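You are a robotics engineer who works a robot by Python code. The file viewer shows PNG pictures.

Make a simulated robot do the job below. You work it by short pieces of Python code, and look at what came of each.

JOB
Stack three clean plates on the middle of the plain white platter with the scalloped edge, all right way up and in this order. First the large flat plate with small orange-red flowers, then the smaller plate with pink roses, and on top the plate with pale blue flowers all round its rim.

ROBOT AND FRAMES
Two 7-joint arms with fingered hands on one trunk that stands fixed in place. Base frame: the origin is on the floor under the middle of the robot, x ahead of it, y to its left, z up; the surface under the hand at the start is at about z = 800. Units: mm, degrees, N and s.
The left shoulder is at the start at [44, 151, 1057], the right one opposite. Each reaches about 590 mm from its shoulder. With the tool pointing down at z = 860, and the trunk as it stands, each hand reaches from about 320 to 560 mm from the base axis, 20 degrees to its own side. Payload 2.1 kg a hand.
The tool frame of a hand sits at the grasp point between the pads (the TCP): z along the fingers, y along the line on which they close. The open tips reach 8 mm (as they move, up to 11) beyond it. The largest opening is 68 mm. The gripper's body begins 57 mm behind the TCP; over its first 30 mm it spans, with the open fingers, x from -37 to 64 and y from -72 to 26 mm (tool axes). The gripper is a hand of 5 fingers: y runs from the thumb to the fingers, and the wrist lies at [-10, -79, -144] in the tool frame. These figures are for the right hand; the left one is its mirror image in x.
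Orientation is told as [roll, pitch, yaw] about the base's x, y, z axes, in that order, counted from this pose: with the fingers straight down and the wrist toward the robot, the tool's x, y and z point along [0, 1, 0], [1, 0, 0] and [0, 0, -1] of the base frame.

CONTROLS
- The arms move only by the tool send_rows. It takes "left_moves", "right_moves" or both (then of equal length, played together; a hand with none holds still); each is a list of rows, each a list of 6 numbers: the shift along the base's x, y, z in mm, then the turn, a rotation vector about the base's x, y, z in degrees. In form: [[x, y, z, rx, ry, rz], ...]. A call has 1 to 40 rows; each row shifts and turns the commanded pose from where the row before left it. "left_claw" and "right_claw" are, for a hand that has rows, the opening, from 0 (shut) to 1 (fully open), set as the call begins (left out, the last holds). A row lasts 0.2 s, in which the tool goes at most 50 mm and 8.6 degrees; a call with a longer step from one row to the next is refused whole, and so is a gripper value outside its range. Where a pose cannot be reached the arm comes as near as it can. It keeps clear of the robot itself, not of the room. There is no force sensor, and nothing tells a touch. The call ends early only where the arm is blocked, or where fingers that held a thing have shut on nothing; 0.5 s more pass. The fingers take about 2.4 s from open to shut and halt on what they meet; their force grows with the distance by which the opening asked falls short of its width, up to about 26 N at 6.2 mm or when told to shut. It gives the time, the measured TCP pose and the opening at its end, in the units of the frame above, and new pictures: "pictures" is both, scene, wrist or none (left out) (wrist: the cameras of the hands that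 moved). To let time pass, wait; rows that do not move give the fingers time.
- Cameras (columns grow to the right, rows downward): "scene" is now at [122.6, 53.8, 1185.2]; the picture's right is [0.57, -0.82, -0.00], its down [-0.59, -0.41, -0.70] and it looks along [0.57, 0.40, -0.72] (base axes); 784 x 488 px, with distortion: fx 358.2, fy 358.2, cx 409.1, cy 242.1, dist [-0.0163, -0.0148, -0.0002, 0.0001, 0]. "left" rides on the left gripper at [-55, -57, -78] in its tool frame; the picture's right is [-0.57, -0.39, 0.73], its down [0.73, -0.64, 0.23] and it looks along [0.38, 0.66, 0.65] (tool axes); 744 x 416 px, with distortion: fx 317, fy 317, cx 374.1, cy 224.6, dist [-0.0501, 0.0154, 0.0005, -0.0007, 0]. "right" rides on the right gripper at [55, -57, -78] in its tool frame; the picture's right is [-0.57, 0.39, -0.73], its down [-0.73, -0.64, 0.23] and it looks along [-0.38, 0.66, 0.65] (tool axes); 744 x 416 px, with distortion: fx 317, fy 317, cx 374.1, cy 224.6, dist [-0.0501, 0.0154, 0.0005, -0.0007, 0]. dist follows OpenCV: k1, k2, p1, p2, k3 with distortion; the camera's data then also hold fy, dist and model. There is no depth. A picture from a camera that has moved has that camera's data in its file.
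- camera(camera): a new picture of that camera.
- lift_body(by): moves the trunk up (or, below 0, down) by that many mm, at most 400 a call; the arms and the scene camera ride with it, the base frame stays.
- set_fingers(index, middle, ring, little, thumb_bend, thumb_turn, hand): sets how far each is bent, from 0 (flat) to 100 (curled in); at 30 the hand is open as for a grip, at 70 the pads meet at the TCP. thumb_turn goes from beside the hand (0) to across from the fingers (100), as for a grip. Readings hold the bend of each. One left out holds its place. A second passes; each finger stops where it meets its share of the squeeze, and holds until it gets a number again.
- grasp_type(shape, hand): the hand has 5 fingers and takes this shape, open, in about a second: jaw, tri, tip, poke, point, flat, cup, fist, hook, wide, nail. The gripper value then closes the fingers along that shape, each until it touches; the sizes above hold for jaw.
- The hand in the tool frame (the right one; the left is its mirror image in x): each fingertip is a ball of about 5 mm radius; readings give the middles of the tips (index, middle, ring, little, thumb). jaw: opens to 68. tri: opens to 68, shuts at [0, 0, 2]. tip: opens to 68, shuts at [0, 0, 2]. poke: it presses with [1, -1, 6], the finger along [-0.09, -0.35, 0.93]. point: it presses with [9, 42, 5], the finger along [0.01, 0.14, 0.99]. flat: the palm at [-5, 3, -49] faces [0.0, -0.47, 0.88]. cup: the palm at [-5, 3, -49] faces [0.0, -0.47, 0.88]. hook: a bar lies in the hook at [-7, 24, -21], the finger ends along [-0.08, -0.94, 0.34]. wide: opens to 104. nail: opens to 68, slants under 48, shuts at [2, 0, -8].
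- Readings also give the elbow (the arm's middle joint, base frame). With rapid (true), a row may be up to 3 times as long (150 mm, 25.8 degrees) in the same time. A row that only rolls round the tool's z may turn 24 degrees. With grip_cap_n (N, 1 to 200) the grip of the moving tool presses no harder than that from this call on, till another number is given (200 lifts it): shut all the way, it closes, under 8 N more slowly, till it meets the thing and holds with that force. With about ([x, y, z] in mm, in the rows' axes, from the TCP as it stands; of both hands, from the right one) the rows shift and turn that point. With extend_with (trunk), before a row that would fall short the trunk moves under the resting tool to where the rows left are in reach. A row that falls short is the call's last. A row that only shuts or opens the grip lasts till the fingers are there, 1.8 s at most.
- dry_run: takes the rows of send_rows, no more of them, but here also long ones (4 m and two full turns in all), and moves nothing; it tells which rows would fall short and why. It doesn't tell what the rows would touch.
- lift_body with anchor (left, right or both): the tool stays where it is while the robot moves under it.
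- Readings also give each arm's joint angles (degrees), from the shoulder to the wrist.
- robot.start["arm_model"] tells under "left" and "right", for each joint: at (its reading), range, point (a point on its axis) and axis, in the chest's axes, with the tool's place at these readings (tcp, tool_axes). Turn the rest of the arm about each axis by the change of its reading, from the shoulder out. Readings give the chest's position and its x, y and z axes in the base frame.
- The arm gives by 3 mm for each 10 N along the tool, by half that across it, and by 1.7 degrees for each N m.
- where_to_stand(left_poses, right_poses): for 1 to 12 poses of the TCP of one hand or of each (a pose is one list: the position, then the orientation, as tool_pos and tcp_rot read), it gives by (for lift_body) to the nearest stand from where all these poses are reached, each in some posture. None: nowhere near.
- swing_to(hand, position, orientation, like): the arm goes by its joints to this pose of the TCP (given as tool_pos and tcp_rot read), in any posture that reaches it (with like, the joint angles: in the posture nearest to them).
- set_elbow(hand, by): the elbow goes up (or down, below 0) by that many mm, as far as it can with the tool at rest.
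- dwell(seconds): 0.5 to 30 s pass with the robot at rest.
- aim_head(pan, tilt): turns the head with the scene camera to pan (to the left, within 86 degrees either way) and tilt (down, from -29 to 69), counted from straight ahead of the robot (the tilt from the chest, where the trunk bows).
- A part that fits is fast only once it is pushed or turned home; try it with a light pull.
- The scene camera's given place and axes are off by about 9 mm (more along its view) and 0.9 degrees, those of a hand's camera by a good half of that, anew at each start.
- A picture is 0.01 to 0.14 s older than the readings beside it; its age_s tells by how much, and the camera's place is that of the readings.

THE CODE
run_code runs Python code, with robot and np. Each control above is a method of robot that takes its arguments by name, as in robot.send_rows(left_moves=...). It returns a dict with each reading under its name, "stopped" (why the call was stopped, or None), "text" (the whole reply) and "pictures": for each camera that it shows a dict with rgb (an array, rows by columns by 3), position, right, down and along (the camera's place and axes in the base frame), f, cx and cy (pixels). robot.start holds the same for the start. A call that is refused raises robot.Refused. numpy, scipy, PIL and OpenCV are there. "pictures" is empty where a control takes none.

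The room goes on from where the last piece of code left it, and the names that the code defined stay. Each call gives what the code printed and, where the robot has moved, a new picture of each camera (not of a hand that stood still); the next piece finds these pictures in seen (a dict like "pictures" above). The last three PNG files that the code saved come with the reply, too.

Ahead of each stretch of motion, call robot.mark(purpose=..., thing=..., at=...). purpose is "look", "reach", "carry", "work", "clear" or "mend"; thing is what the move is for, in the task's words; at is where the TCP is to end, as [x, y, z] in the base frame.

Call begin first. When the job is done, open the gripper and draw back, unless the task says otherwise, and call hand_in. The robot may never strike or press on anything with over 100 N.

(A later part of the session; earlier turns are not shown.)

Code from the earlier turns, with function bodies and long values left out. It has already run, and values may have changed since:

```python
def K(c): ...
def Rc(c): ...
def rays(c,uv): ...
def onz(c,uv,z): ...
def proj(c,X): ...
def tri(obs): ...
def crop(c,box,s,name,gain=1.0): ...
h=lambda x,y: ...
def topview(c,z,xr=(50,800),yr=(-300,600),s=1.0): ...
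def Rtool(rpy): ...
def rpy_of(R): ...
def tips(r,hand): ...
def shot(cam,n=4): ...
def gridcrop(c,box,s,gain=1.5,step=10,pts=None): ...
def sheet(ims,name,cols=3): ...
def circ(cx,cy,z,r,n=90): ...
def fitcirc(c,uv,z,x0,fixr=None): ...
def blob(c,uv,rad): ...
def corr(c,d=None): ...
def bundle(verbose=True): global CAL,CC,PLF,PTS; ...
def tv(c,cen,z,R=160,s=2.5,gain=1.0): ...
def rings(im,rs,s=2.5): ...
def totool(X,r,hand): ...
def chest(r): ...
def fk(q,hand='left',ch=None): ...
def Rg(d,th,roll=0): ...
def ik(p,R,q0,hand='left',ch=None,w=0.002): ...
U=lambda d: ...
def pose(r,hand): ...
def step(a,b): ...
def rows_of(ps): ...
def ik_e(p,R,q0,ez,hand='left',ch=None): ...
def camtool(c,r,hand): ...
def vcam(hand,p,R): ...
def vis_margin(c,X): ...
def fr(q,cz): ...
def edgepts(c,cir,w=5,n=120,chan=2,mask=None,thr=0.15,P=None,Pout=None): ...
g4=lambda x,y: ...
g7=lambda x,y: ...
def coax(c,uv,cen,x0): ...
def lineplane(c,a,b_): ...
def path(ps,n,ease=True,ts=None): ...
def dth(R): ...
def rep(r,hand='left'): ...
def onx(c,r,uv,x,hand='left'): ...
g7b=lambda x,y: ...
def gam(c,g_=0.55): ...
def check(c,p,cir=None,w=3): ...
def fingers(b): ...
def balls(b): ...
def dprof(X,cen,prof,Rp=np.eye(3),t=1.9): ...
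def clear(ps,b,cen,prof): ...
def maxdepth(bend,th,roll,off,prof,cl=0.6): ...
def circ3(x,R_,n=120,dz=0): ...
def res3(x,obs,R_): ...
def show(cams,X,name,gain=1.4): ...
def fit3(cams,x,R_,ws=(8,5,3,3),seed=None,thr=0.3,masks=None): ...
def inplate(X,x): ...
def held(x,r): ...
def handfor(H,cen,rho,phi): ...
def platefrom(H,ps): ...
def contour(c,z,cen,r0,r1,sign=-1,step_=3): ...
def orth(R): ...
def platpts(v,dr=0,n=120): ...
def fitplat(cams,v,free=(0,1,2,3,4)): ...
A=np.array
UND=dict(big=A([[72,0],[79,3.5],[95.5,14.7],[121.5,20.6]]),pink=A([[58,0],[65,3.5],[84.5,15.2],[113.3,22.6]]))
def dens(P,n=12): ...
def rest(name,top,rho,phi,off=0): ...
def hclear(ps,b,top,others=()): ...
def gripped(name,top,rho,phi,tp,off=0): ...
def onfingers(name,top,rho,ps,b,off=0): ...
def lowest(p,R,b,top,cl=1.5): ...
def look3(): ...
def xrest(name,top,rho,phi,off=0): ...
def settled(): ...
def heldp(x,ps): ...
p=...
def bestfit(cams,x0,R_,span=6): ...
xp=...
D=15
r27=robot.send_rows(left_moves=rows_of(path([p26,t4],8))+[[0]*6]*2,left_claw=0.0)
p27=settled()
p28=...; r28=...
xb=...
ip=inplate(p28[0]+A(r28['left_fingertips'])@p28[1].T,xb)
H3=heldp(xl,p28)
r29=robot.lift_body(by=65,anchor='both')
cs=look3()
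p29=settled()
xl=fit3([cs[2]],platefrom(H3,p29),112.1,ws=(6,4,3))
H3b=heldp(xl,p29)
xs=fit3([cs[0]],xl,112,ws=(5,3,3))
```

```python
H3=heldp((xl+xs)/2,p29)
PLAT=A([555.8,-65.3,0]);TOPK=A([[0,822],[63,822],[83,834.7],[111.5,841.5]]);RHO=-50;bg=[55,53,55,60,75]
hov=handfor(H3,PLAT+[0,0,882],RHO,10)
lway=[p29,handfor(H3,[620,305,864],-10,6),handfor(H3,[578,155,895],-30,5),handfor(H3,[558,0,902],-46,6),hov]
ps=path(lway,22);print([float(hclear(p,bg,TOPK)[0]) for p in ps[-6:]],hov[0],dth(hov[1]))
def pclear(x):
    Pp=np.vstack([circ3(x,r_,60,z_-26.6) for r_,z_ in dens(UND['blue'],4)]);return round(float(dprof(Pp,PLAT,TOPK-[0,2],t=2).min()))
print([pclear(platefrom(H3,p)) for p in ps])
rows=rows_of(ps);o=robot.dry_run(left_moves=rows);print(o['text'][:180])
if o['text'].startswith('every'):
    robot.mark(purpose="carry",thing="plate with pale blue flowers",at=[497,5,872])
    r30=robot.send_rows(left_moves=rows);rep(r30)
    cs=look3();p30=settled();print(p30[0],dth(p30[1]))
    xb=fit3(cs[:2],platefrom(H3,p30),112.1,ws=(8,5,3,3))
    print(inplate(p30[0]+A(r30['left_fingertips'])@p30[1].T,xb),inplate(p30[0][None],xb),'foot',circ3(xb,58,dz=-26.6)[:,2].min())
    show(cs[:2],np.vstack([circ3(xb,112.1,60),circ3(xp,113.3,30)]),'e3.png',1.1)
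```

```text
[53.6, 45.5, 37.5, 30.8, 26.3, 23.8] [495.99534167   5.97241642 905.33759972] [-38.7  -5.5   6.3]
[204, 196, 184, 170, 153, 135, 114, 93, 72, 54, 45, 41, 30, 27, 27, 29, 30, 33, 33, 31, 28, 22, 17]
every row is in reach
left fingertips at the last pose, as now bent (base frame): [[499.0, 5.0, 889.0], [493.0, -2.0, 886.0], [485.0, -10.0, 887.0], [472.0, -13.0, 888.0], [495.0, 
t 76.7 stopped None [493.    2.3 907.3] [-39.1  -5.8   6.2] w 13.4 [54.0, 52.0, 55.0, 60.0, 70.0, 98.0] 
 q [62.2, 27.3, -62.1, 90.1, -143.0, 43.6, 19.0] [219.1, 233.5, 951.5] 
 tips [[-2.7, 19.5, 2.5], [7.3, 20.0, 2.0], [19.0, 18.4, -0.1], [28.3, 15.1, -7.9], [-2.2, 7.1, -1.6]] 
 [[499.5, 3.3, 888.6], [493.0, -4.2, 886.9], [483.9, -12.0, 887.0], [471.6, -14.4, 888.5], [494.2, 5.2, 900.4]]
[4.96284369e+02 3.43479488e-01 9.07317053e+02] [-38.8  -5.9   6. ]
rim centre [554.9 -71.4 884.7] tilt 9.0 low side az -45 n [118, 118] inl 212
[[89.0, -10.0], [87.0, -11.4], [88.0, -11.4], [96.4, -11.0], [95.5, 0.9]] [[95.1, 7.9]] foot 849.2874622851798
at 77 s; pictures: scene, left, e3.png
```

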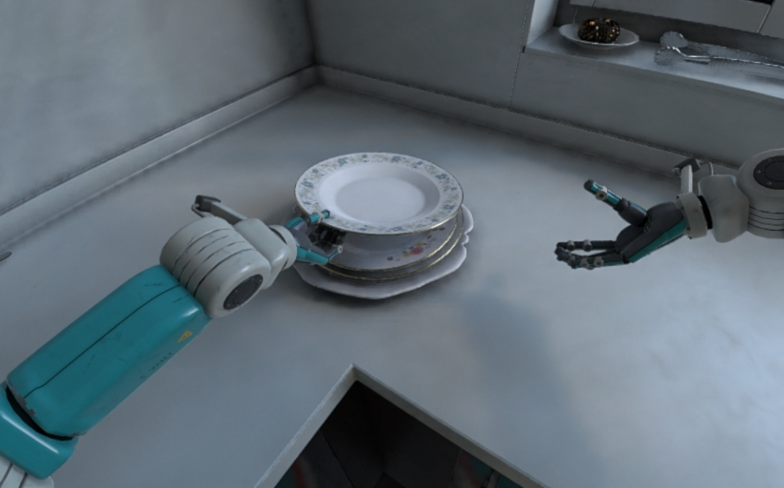

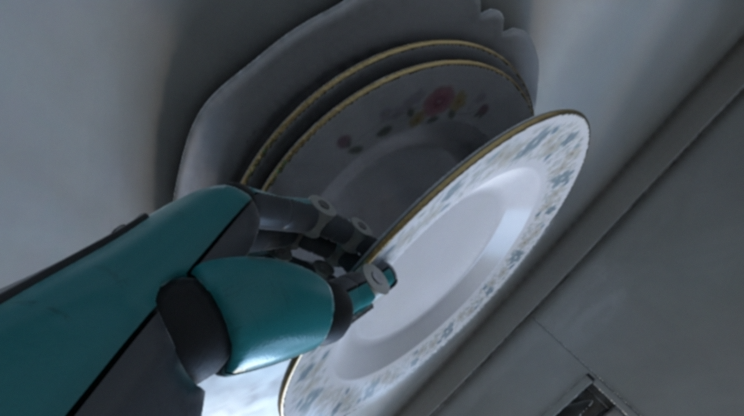

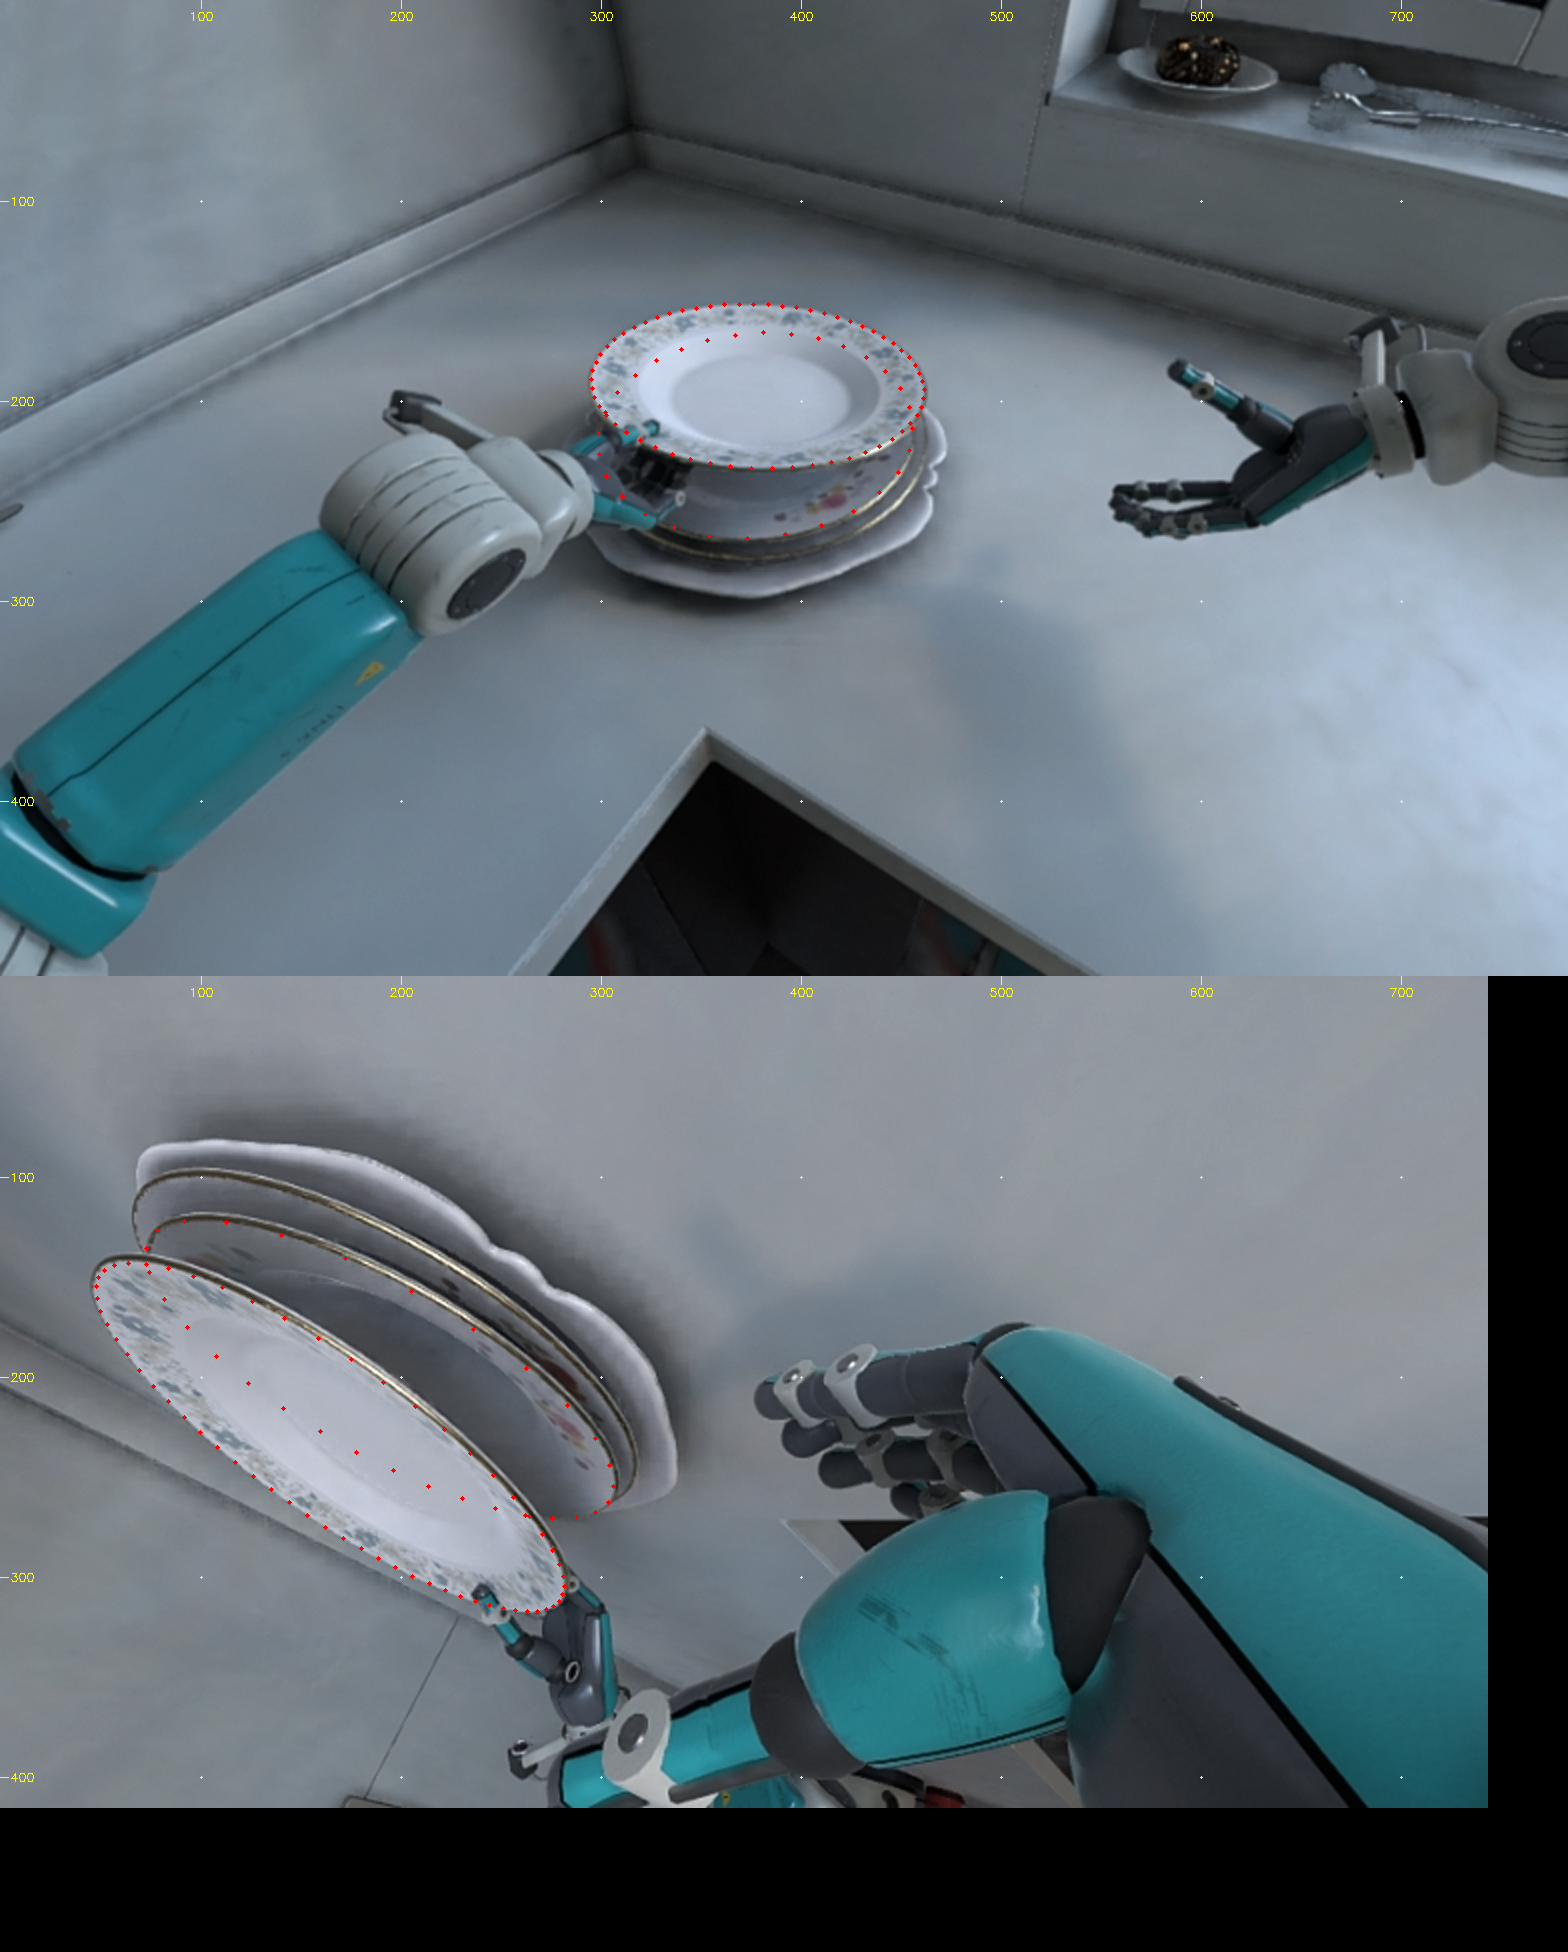

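```python
RHO=-51;TH=A([0,7.5,-2.])
def gp(phi,th,ro,off):
    R=Rg(-39.5,th,ro);return gripped('blue',TOPK,RHO,phi,(95.5,0),off)-R@TH,R
way=[p30,gp(9.5,-3,5,-4),gp(8,11,4,-4),gp(6.3,24,3,-4)]
print([xrest('blue',TOPK,RHO,ph,-4).round(1) for ph in (9.5,6.3,3,0)])
ps=path(way,12);cl=[float(hclear(p,bg,TOPK)[0]) for p in ps];print(cl)
rows=rows_of(ps);o=robot.dry_run(left_moves=rows);print(o['text'][:60])
if o['text'].startswith('every') and min(cl)>1.5:
    robot.mark(purpose="carry",thing="plate with pale blue flowers",at=way[-1][0].round().tolist())
    r31=robot.send_rows(left_moves=rows);rep(r31);print(way[-1][0])
    cs=look3();p31=settled();print(p31[0],dth(p31[1]))
    xb=bestfit(cs[:2],xrest('blue',TOPK,RHO+15,6.5,-4),112.1)
    print(inplate(p31[0]+A(r31['left_fingertips'])@p31[1].T,xb),pclear(xb))
    show(cs[:2],np.vstack([circ3(xb,112.1,60)]),'e4.png',1.1)
for th,b_ in ((36,46),(40,46)):
    R=Rg(-40,th,2);tipo=R@fingers(b_)[1,3]
    for rt in (98,104,110,116,122,128):
        p=lowest(PLAT-rt*U(RHO+4)-tipo,R,b_,TOPK) if rt<120 else np.r_[(PLAT-rt*U(RHO+4)-tipo)[:2],p[2]-1];print(th,b_,rt,p.round(1),*onfingers('blue',TOPK,RHO+4,(p,R),b_,-1))
```

```text
[array([556.5, -66.2, 864. ,   7.4,   6. ]), array([555.3, -64.7, 857.6,   4.9,   4. ]), array([554.2, -63.3, 851.6,   2.3,   1.9]), array([553.3, -62.2, 848.6,   0. ,   0. ])]
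[26.1, 19.5, 10.6, 6.3, 5.7, 6.1, 7.0, 7.3, 7.1, 6.7, 6.2, 5.7, 5.3]
every row is in reach
left fingertips at the last pose, as n
t 79.6 stopped None [495.7   7.9 874.1] [-38.5  23.7   3.2] w 10.6 [54.0, 54.0, 54.0, 57.0, 70.0, 99.0] 
 q [75.9, 17.2, -68.0, 69.7, -120.7, 68.3, 7.4] [249.0, 194.1, 991.5] 
 tips [[-9.2, 17.9, 2.6], [7.6, 17.4, 3.3], [18.4, 18.8, -0.7], [28.9, 16.4, -7.9], [-0.8, 11.0, -2.5]] 
 [[498.5, 18.8, 857.2], [488.4, 5.4, 856.4], [478.2, -0.2, 856.2], [467.0, -4.9, 860.7], [491.4, 13.2, 865.1]]
[499.16385804   5.69296822 874.09024545]
[497.29330079   7.02691201 871.01284689] [-38.2  23.7   3.1]
rim centre [551.4 -61.5 856.8] tilt 6.5 low side az -32 n [98, 117] inl 215
[[93.8, -12.4], [89.2, -13.3], [92.6, -14.2], [99.1, -10.5], [94.2, -4.9]] 0
36 46 98 [502.1   4.  870.5] phi 5.6 f0 s1.5 slope 44 lat -0.05 gap 0.3 thumb 28.6 [100.  98. 100. 108.]
36 46 104 [498.    8.4 871. ] phi 4.5 f0 s2.0 slope 37 lat -0.05 gap 0.1 thumb 31.0 [106. 104. 106. 114.]
36 46 110 [493.9  12.7 871.5] phi 3.5 f2 s2.8 slope 30 lat 0.05 gap 0.0 thumb 33.3 [112. 110. 112. 119.]
36 46 116 [489.8  17.1 870.5] phi 2.1 f1 s3.0 slope 43 lat 0.00 gap 0.0 thumb 34.8 [117. 116. 117. 125.]
36 46 122 [485.7  21.5 869.5] phi 0.0 f1 s3.0 slope 90 lat -0.00 gap 2.8 thumb 38.2 [123. 121. 122. 130.]
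36 46 128 [481.6  25.9 868.5] phi 0.0 f1 s3.0 slope 86 lat -0.00 gap 8.8 thumb 35.8 [129. 127. 128. 135.]
40 46 98 [503.3   3.  868.5] phi 5.7 f0 s1.5 slope 38 lat -0.05 gap 0.2 thumb 26.2 [100.  98. 100. 107.]
40 46 104 [499.2   7.4 869.5] phi 4.6 f0 s1.9 slope 47 lat -0.06 gap 0.1 thumb 28.9 [106. 104. 106. 113.]
40 46 110 [495.1  11.8 870.5] phi 3.6 f2 s2.8 slope 28 lat 0.04 gap 0.1 thumb 31.5 [112. 110. 112. 119.]
40 46 116 [491.   16.1 869.5] phi 2.1 f1 s3.0 slope 43 lat 0.00 gap 0.1 thumb 33.4 [117. 116. 117. 124.]
40 46 122 [487.   20.5 868.5] phi 0.0 f1 s3.0 slope 89 lat -0.00 gap 2.8 thumb 36.6 [123. 121. 122. 129.]
40 46 128 [482.9  24.9 867.5] phi 0.0 f1 s3.0 slope 86 lat -0.00 gap 8.8 thumb 34.3 [129. 127. 128. 135.]
at 80 s; pictures: scene, left, e4.png
```

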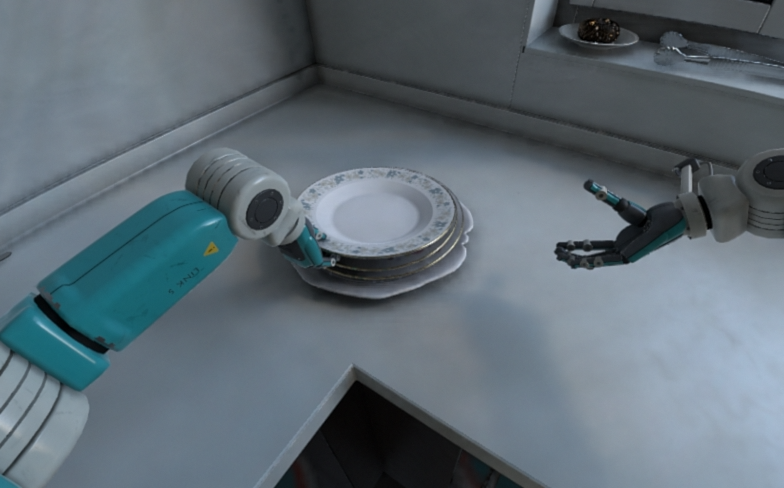

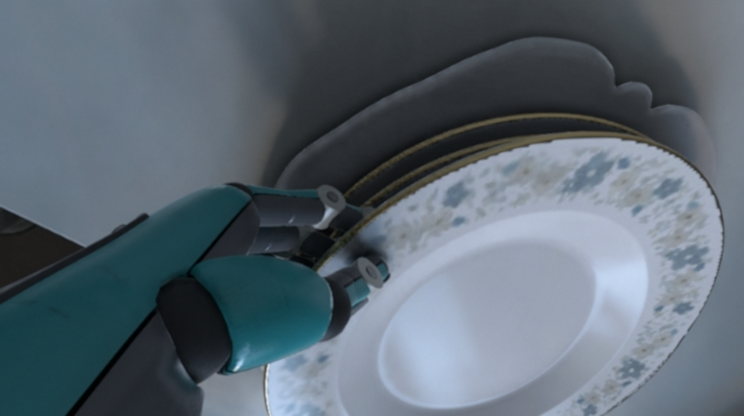

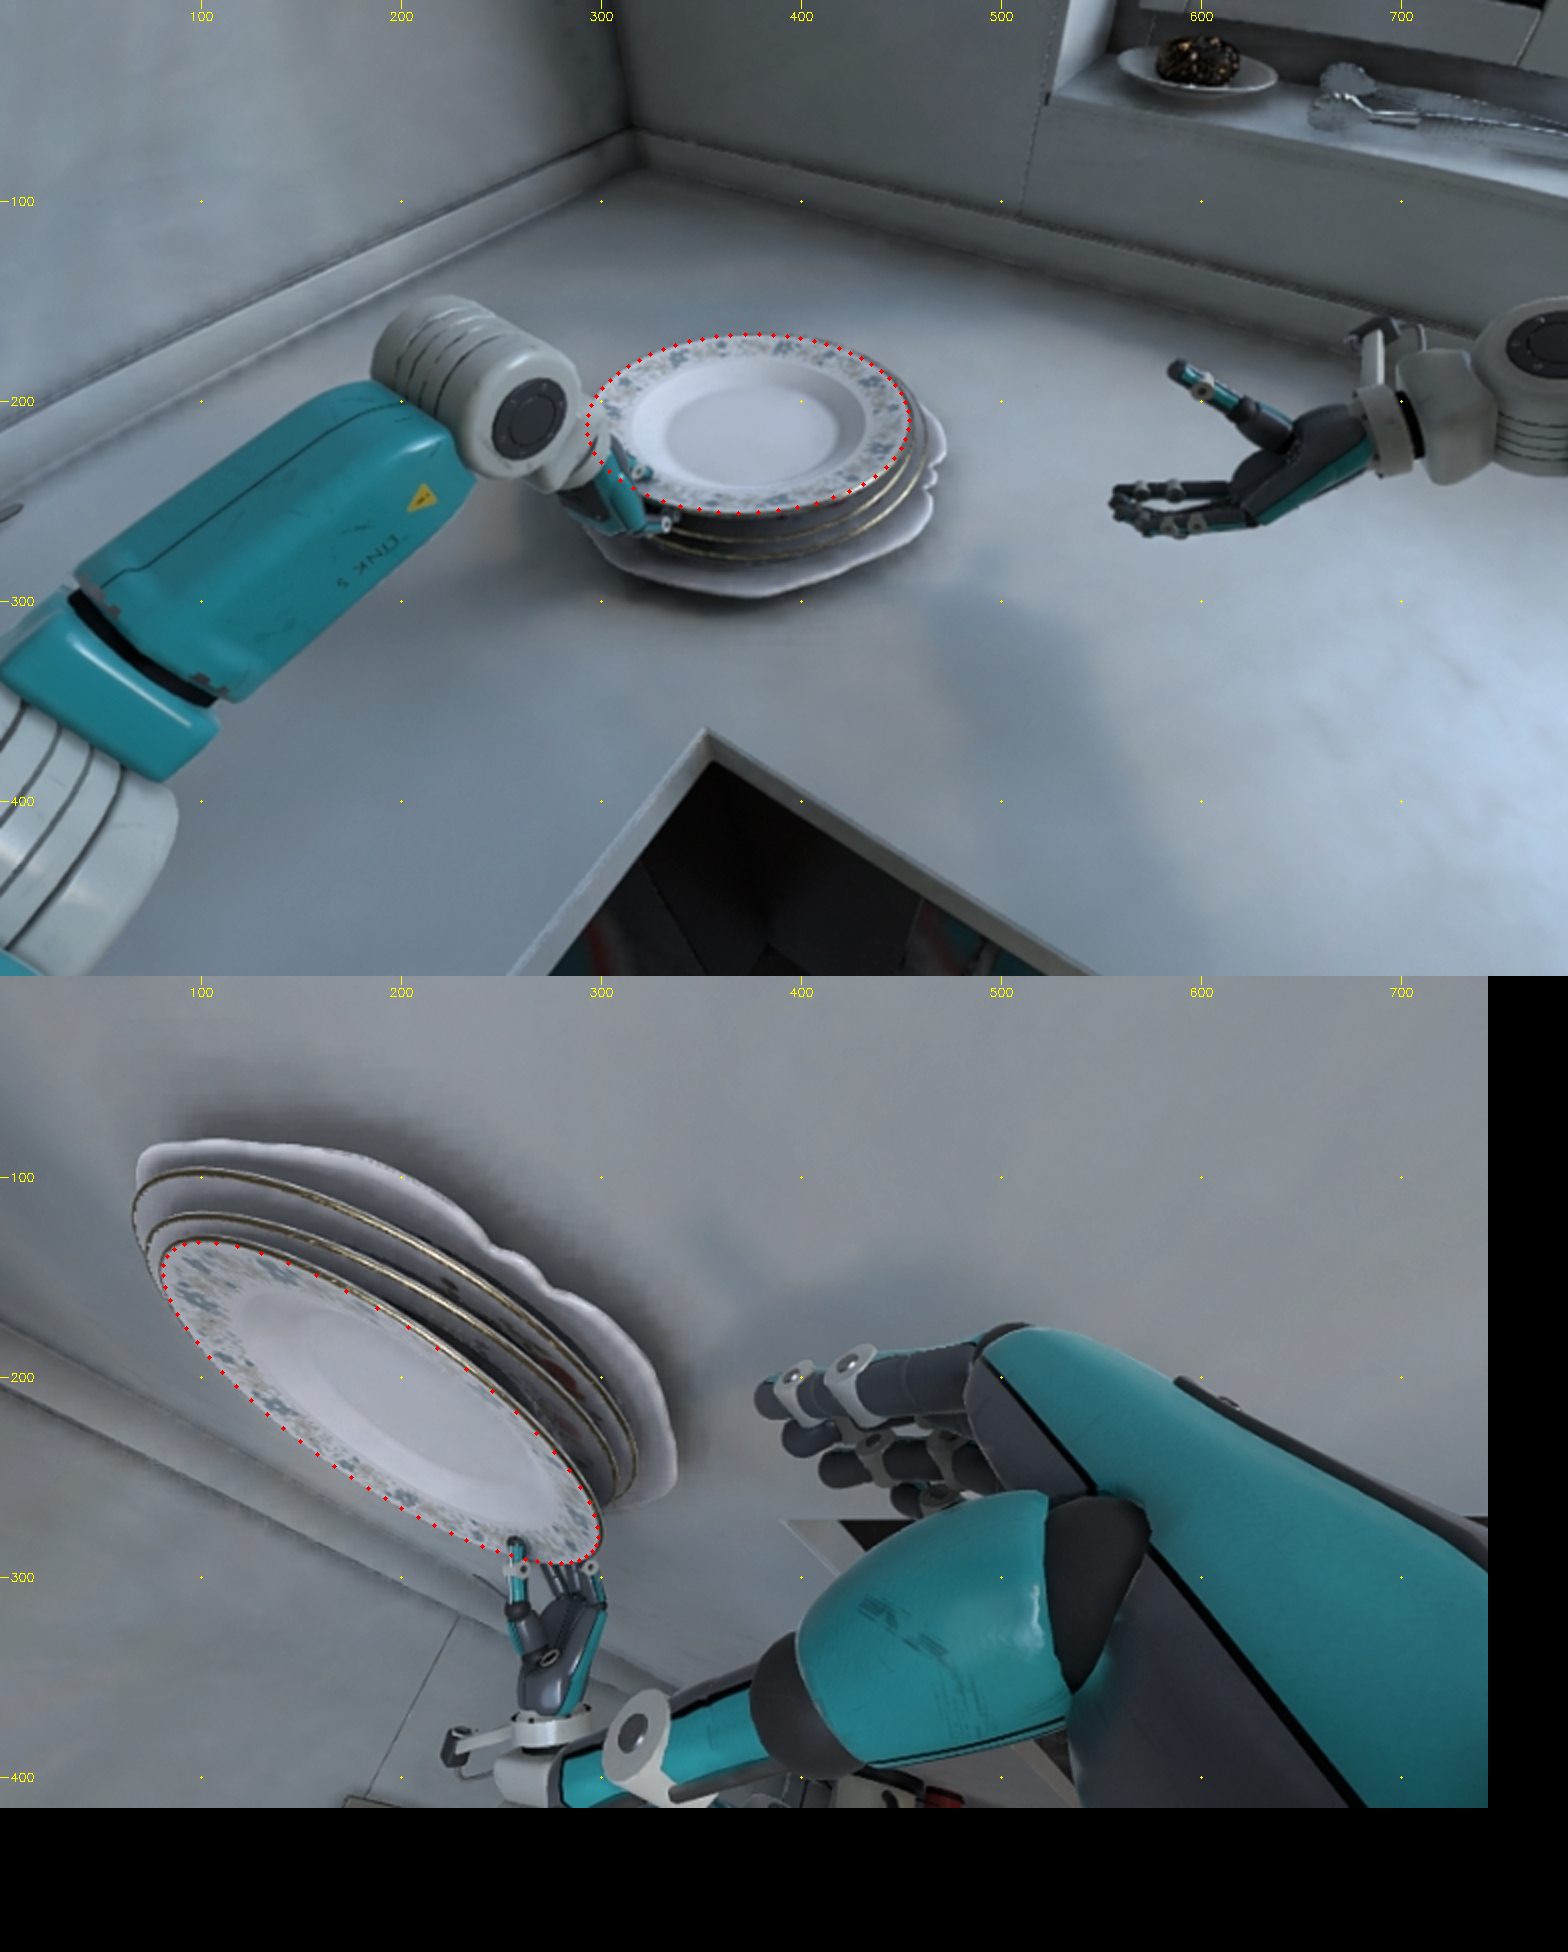

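```python
R=Rg(-40,40,2);tipo=R@fingers(46)[1,3]
e1,em=[(lowest(PLAT-rt*U(RHO+4)-tipo,R,46,TOPK),R) for rt in (99,110)]
e2=(np.r_[(PLAT-126*U(RHO+4)-tipo)[:2],868.],R)
robot.mark(purpose="clear",thing="plate with pale blue flowers",at=e2[0].round().tolist())
rows=rows_of(path([p31,((p31[0]+e1[0])/2+[0,0,2.5],Rg(-40,33,2)),e1],6,ease=False))+rows_of(path([e1,em,e2],7,ease=False))
r32=robot.send_rows(left_moves=rows,left_claw=0.6);rep(r32);print(e2[0])
cs=look3();p32=settled();print(p32[0],dth(p32[1]))
xb=bestfit(cs[:2],[555,-64,848.6,0,0],112.1,8)
print(inplate(p32[0]+A(r32['left_fingertips'])@p32[1].T,xb))
show(cs[:2],np.vstack([circ3(xb,112.1,60)]),'e5.png',1.1)
```

```text
t 82.6 stopped None [482.9  26.  870.6] [-38.9  40.3   1.8] w 40.9 [45.0, 46.0, 46.0, 46.0, 47.0, 99.0] 
 q [84.6, 12.1, -75.3, 57.0, -108.8, 81.1, 2.4] [259.5, 173.4, 1018.5] 
 tips [[-3.7, 26.2, 3.0], [8.6, 24.9, 2.2], [18.0, 25.1, 0.9], [27.8, 25.7, -7.8], [-0.2, -24.5, 1.4]] 
 [[474.6, 38.9, 848.8], [466.7, 29.3, 849.9], [459.8, 22.9, 850.3], [448.0, 19.9, 855.2], [495.5, 14.7, 888.4]]
[484.22229369  23.45268436 868.        ]
[483.98702832  25.89906263 868.37618345] [-38.6  40.3   1.9]
rim centre [553.6 -63.  850.8] tilt 1.2 low side az -63 n [101, 114] inl 208
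[[128.1, -6.9], [125.8, -5.7], [126.2, -5.3], [133.2, -0.5], [97.1, 33.3]]
at 83 s; pictures: scene, left, e5.png
```

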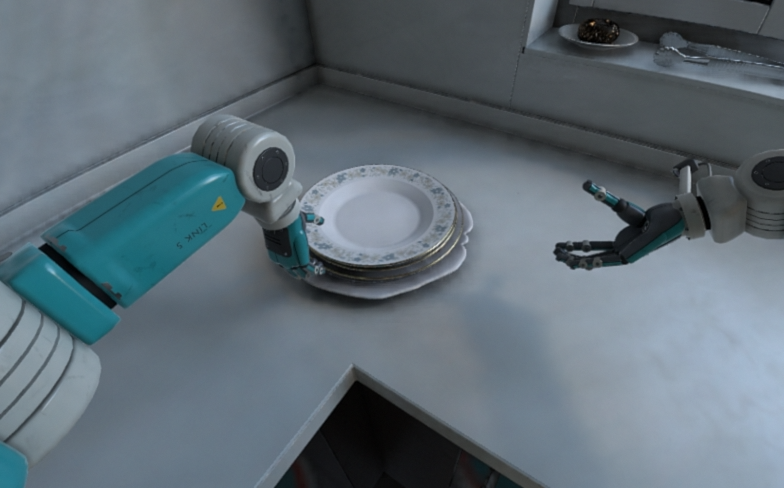

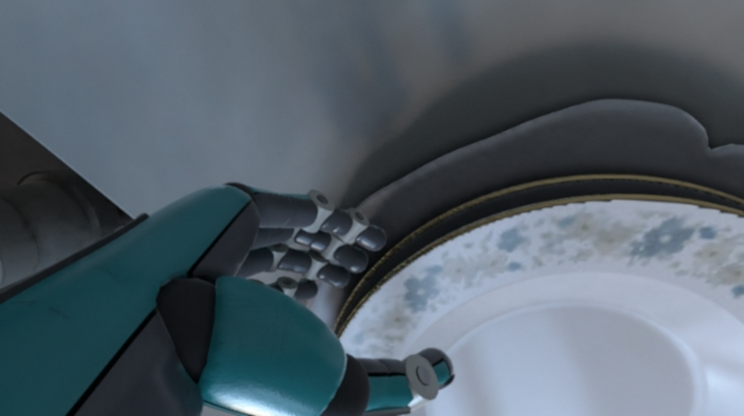

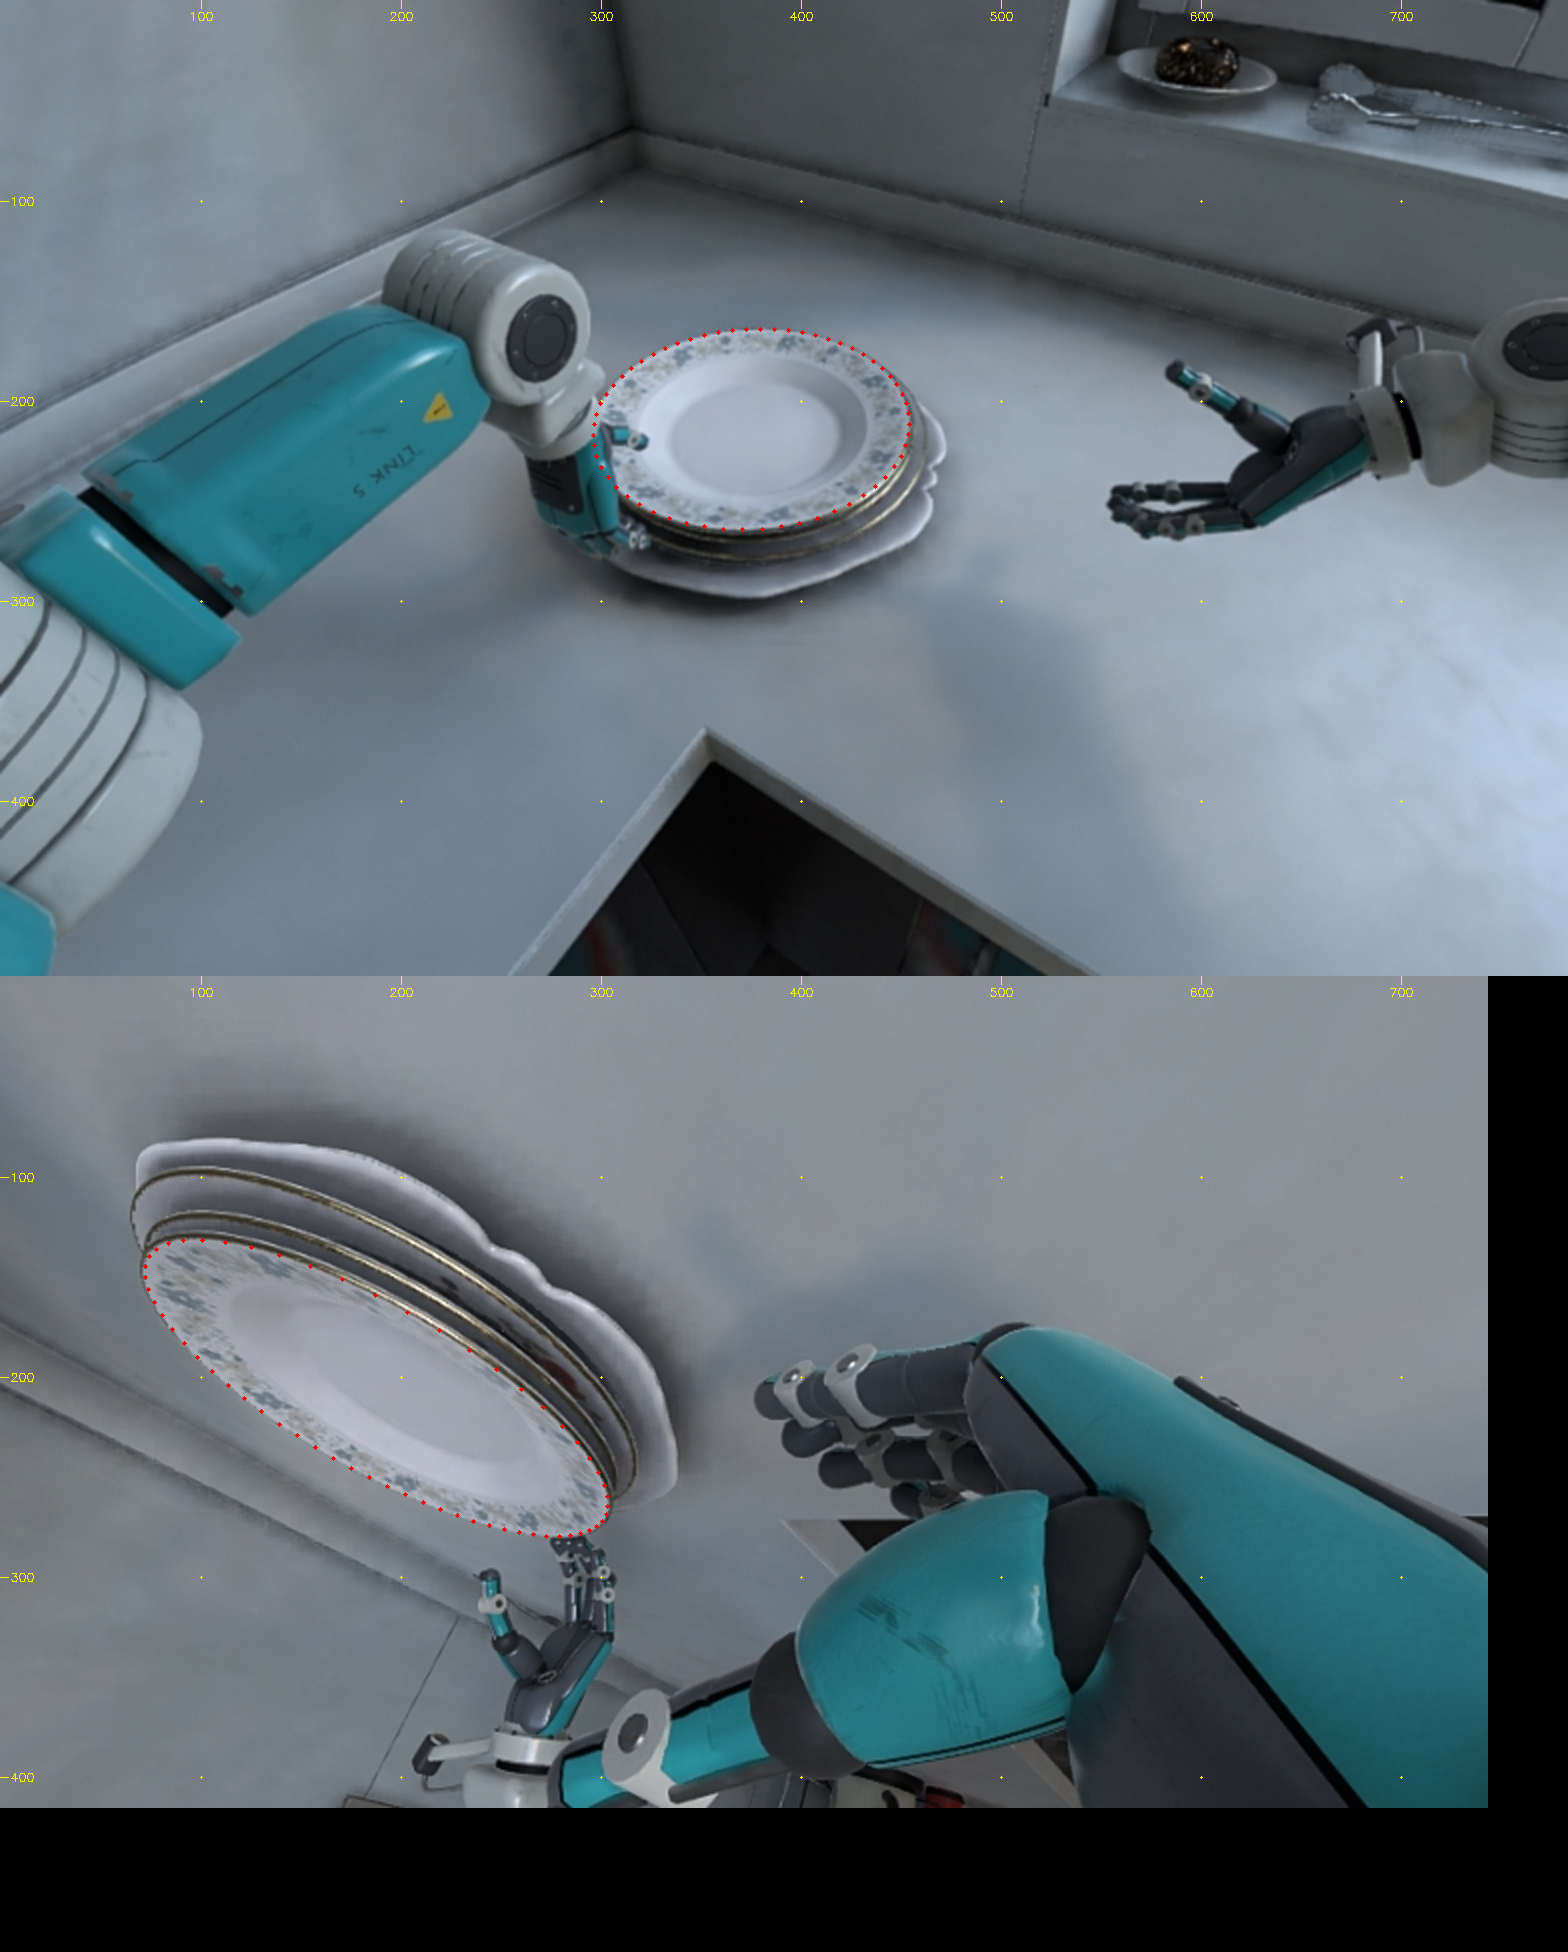

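```python
end=(A([395,170,950.]),Rg(-42,32,2))
rows=rows_of(path([p32,(p32[0]+[-20,24,22],p32[1]),end],8));o=robot.dry_run(left_moves=rows);print(o['text'][:60])
robot.mark(purpose="clear",thing="stack of plates on the platter",at=end[0].tolist())
r33=robot.send_rows(left_moves=rows,left_claw=1.0);rep(r33)
cs=look3()
xb=bestfit(cs[:2],[554,-63,850.5,1,0.5],112.1,4);v=fitplat(cs[:2],[555,-62.8,820.6,1.008,0],(0,1))
sheet([gridcrop(cs[0],(260,145,500,315),6,1.2,100),gridcrop(cs[1],(40,60,360,300),4,1.2,100,proj(cs[1],np.vstack([circ3(xp,113.3,40),circ3(A([558,-67.6,832.8,0,0]),121.5,40)])))],'e6.png',1)
```

```text
every row is in reach
left fingertips at the last pose, as n
t 85.3 stopped None [394.2 170.6 950.9] [-40.8  32.    2. ] w 64.5 [31.0, 30.0, 30.0, 30.0, 34.0, 97.0] 
 q [81.9, 62.0, -62.2, 109.2, -94.7, 85.5, 2.6] [167.6, 333.2, 1039.8] 
 tips [[-3.5, 38.5, 0.8], [6.8, 38.1, 2.5], [18.7, 39.7, -0.2], [27.4, 37.2, -11.7], [0.7, -38.4, 1.2]] 
 [[382.7, 187.3, 918.0], [377.0, 178.6, 917.1], [366.7, 171.8, 916.7], [354.4, 170.8, 924.6], [408.9, 154.9, 982.8]]
rim centre [553.8 -62.4 850.7] tilt 1.2 low side az -63 n [109, 111] inl 211
platter [553.44 -61.8  820.6    1.01   0.  ] [94, 67] 115
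at 85 s; pictures: scene, left
```

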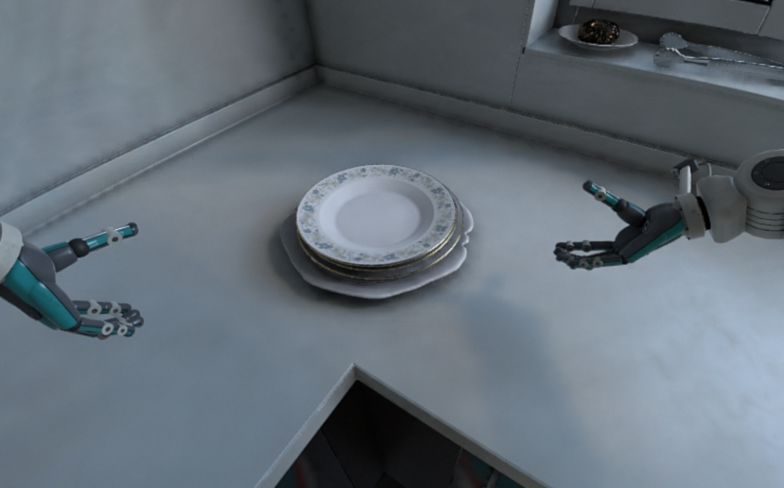

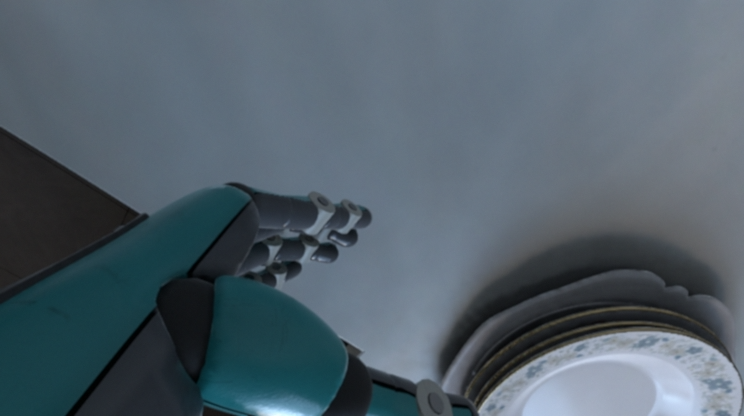

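View /workdir/runs/start0/e6.png

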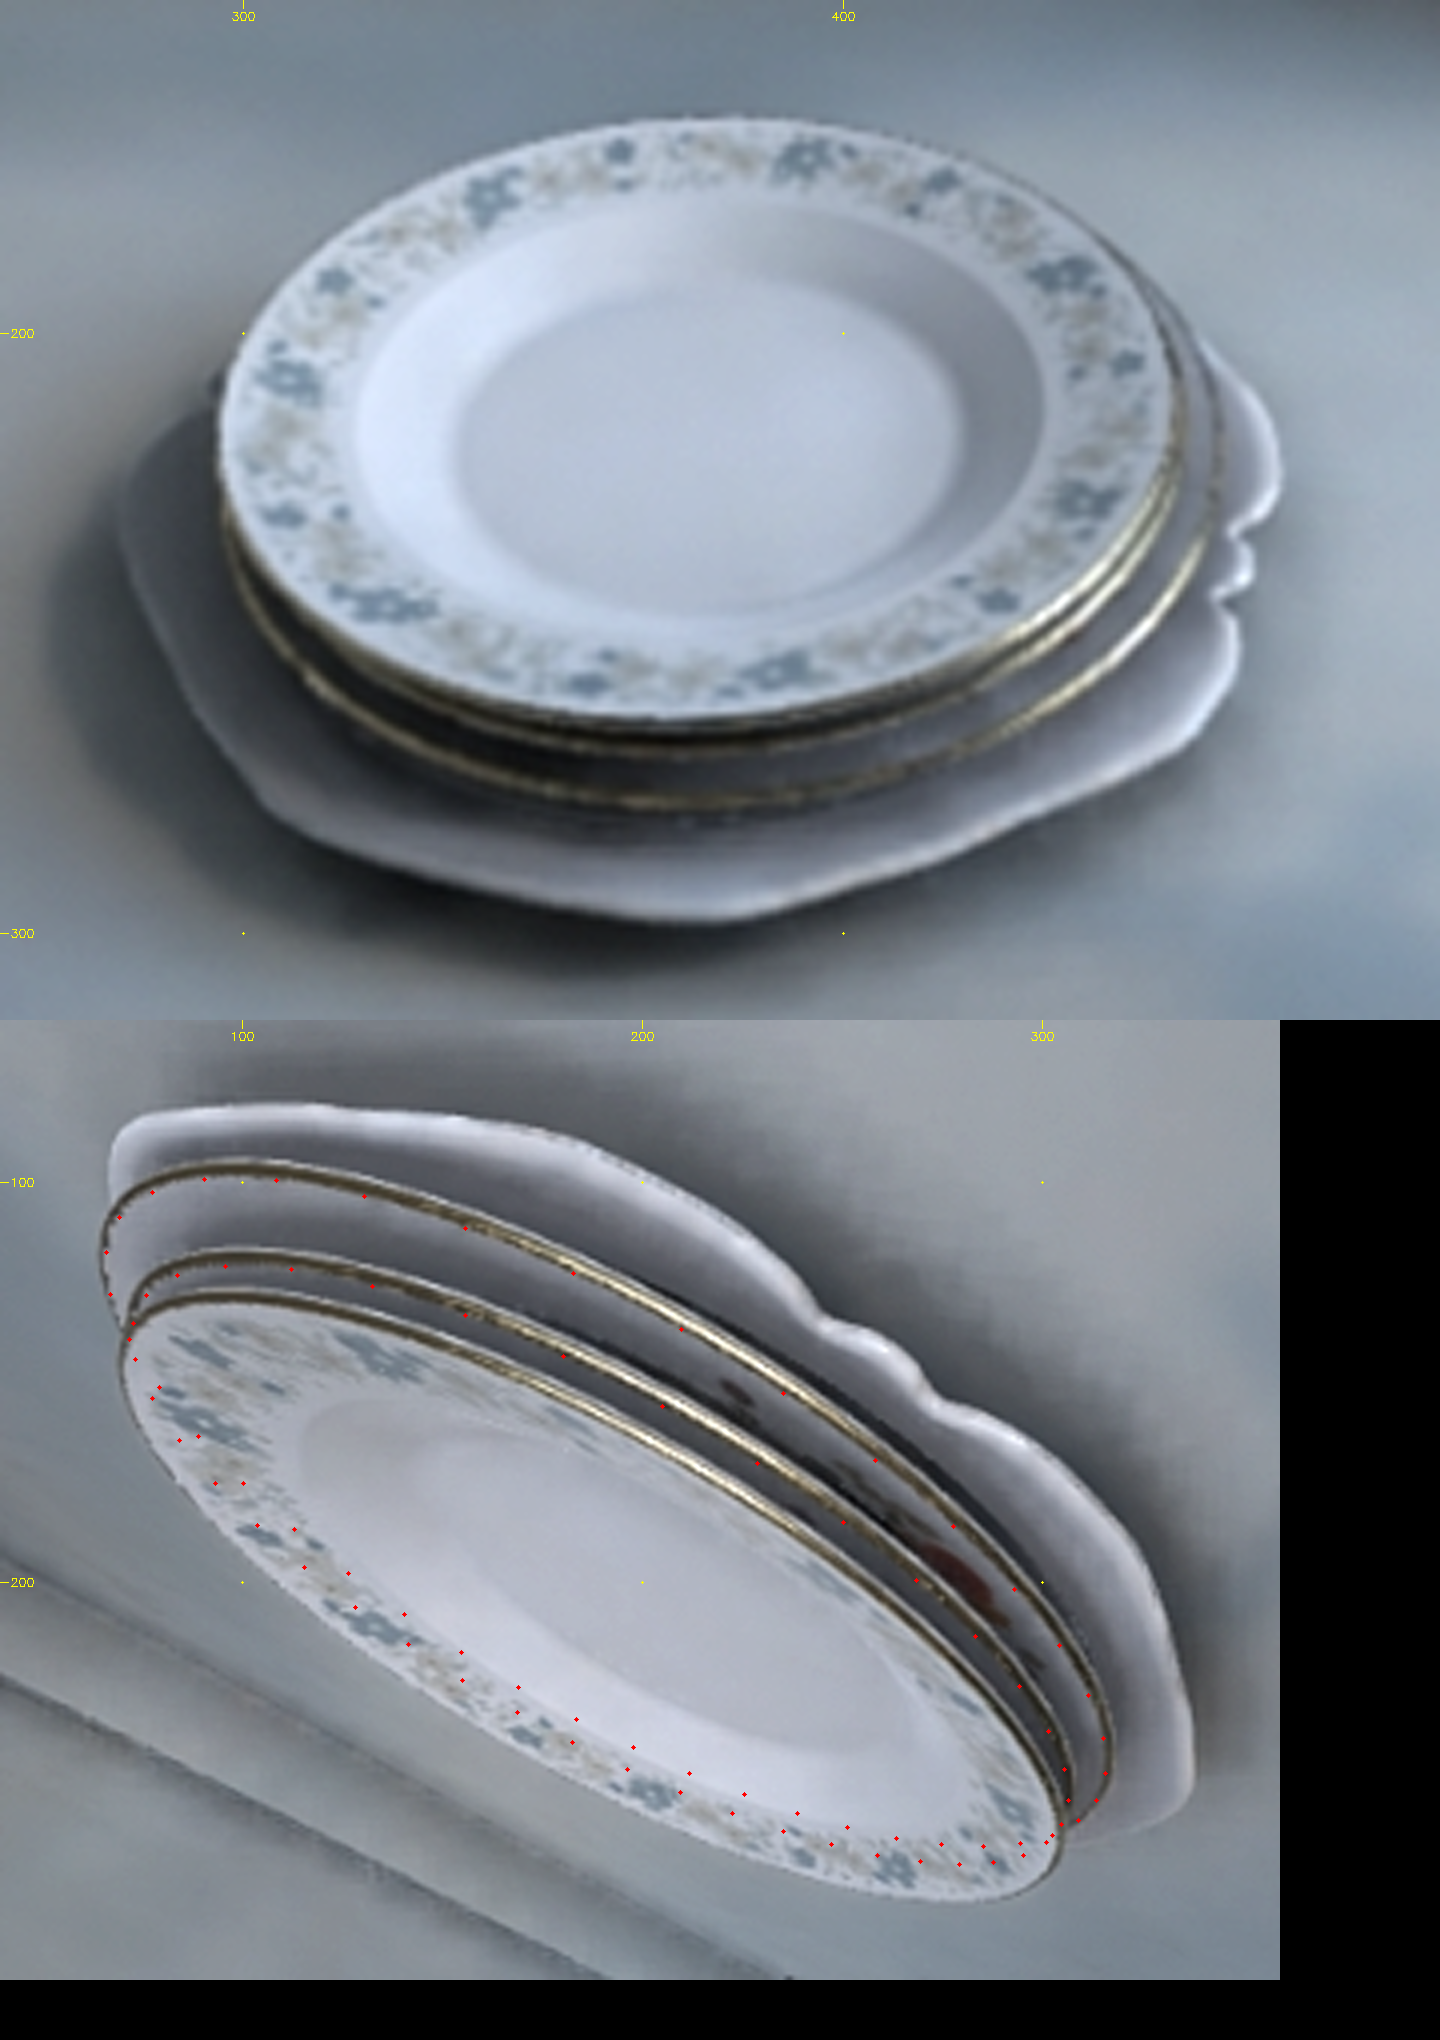

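Request:
hand_in()

```text
Handed in.
```

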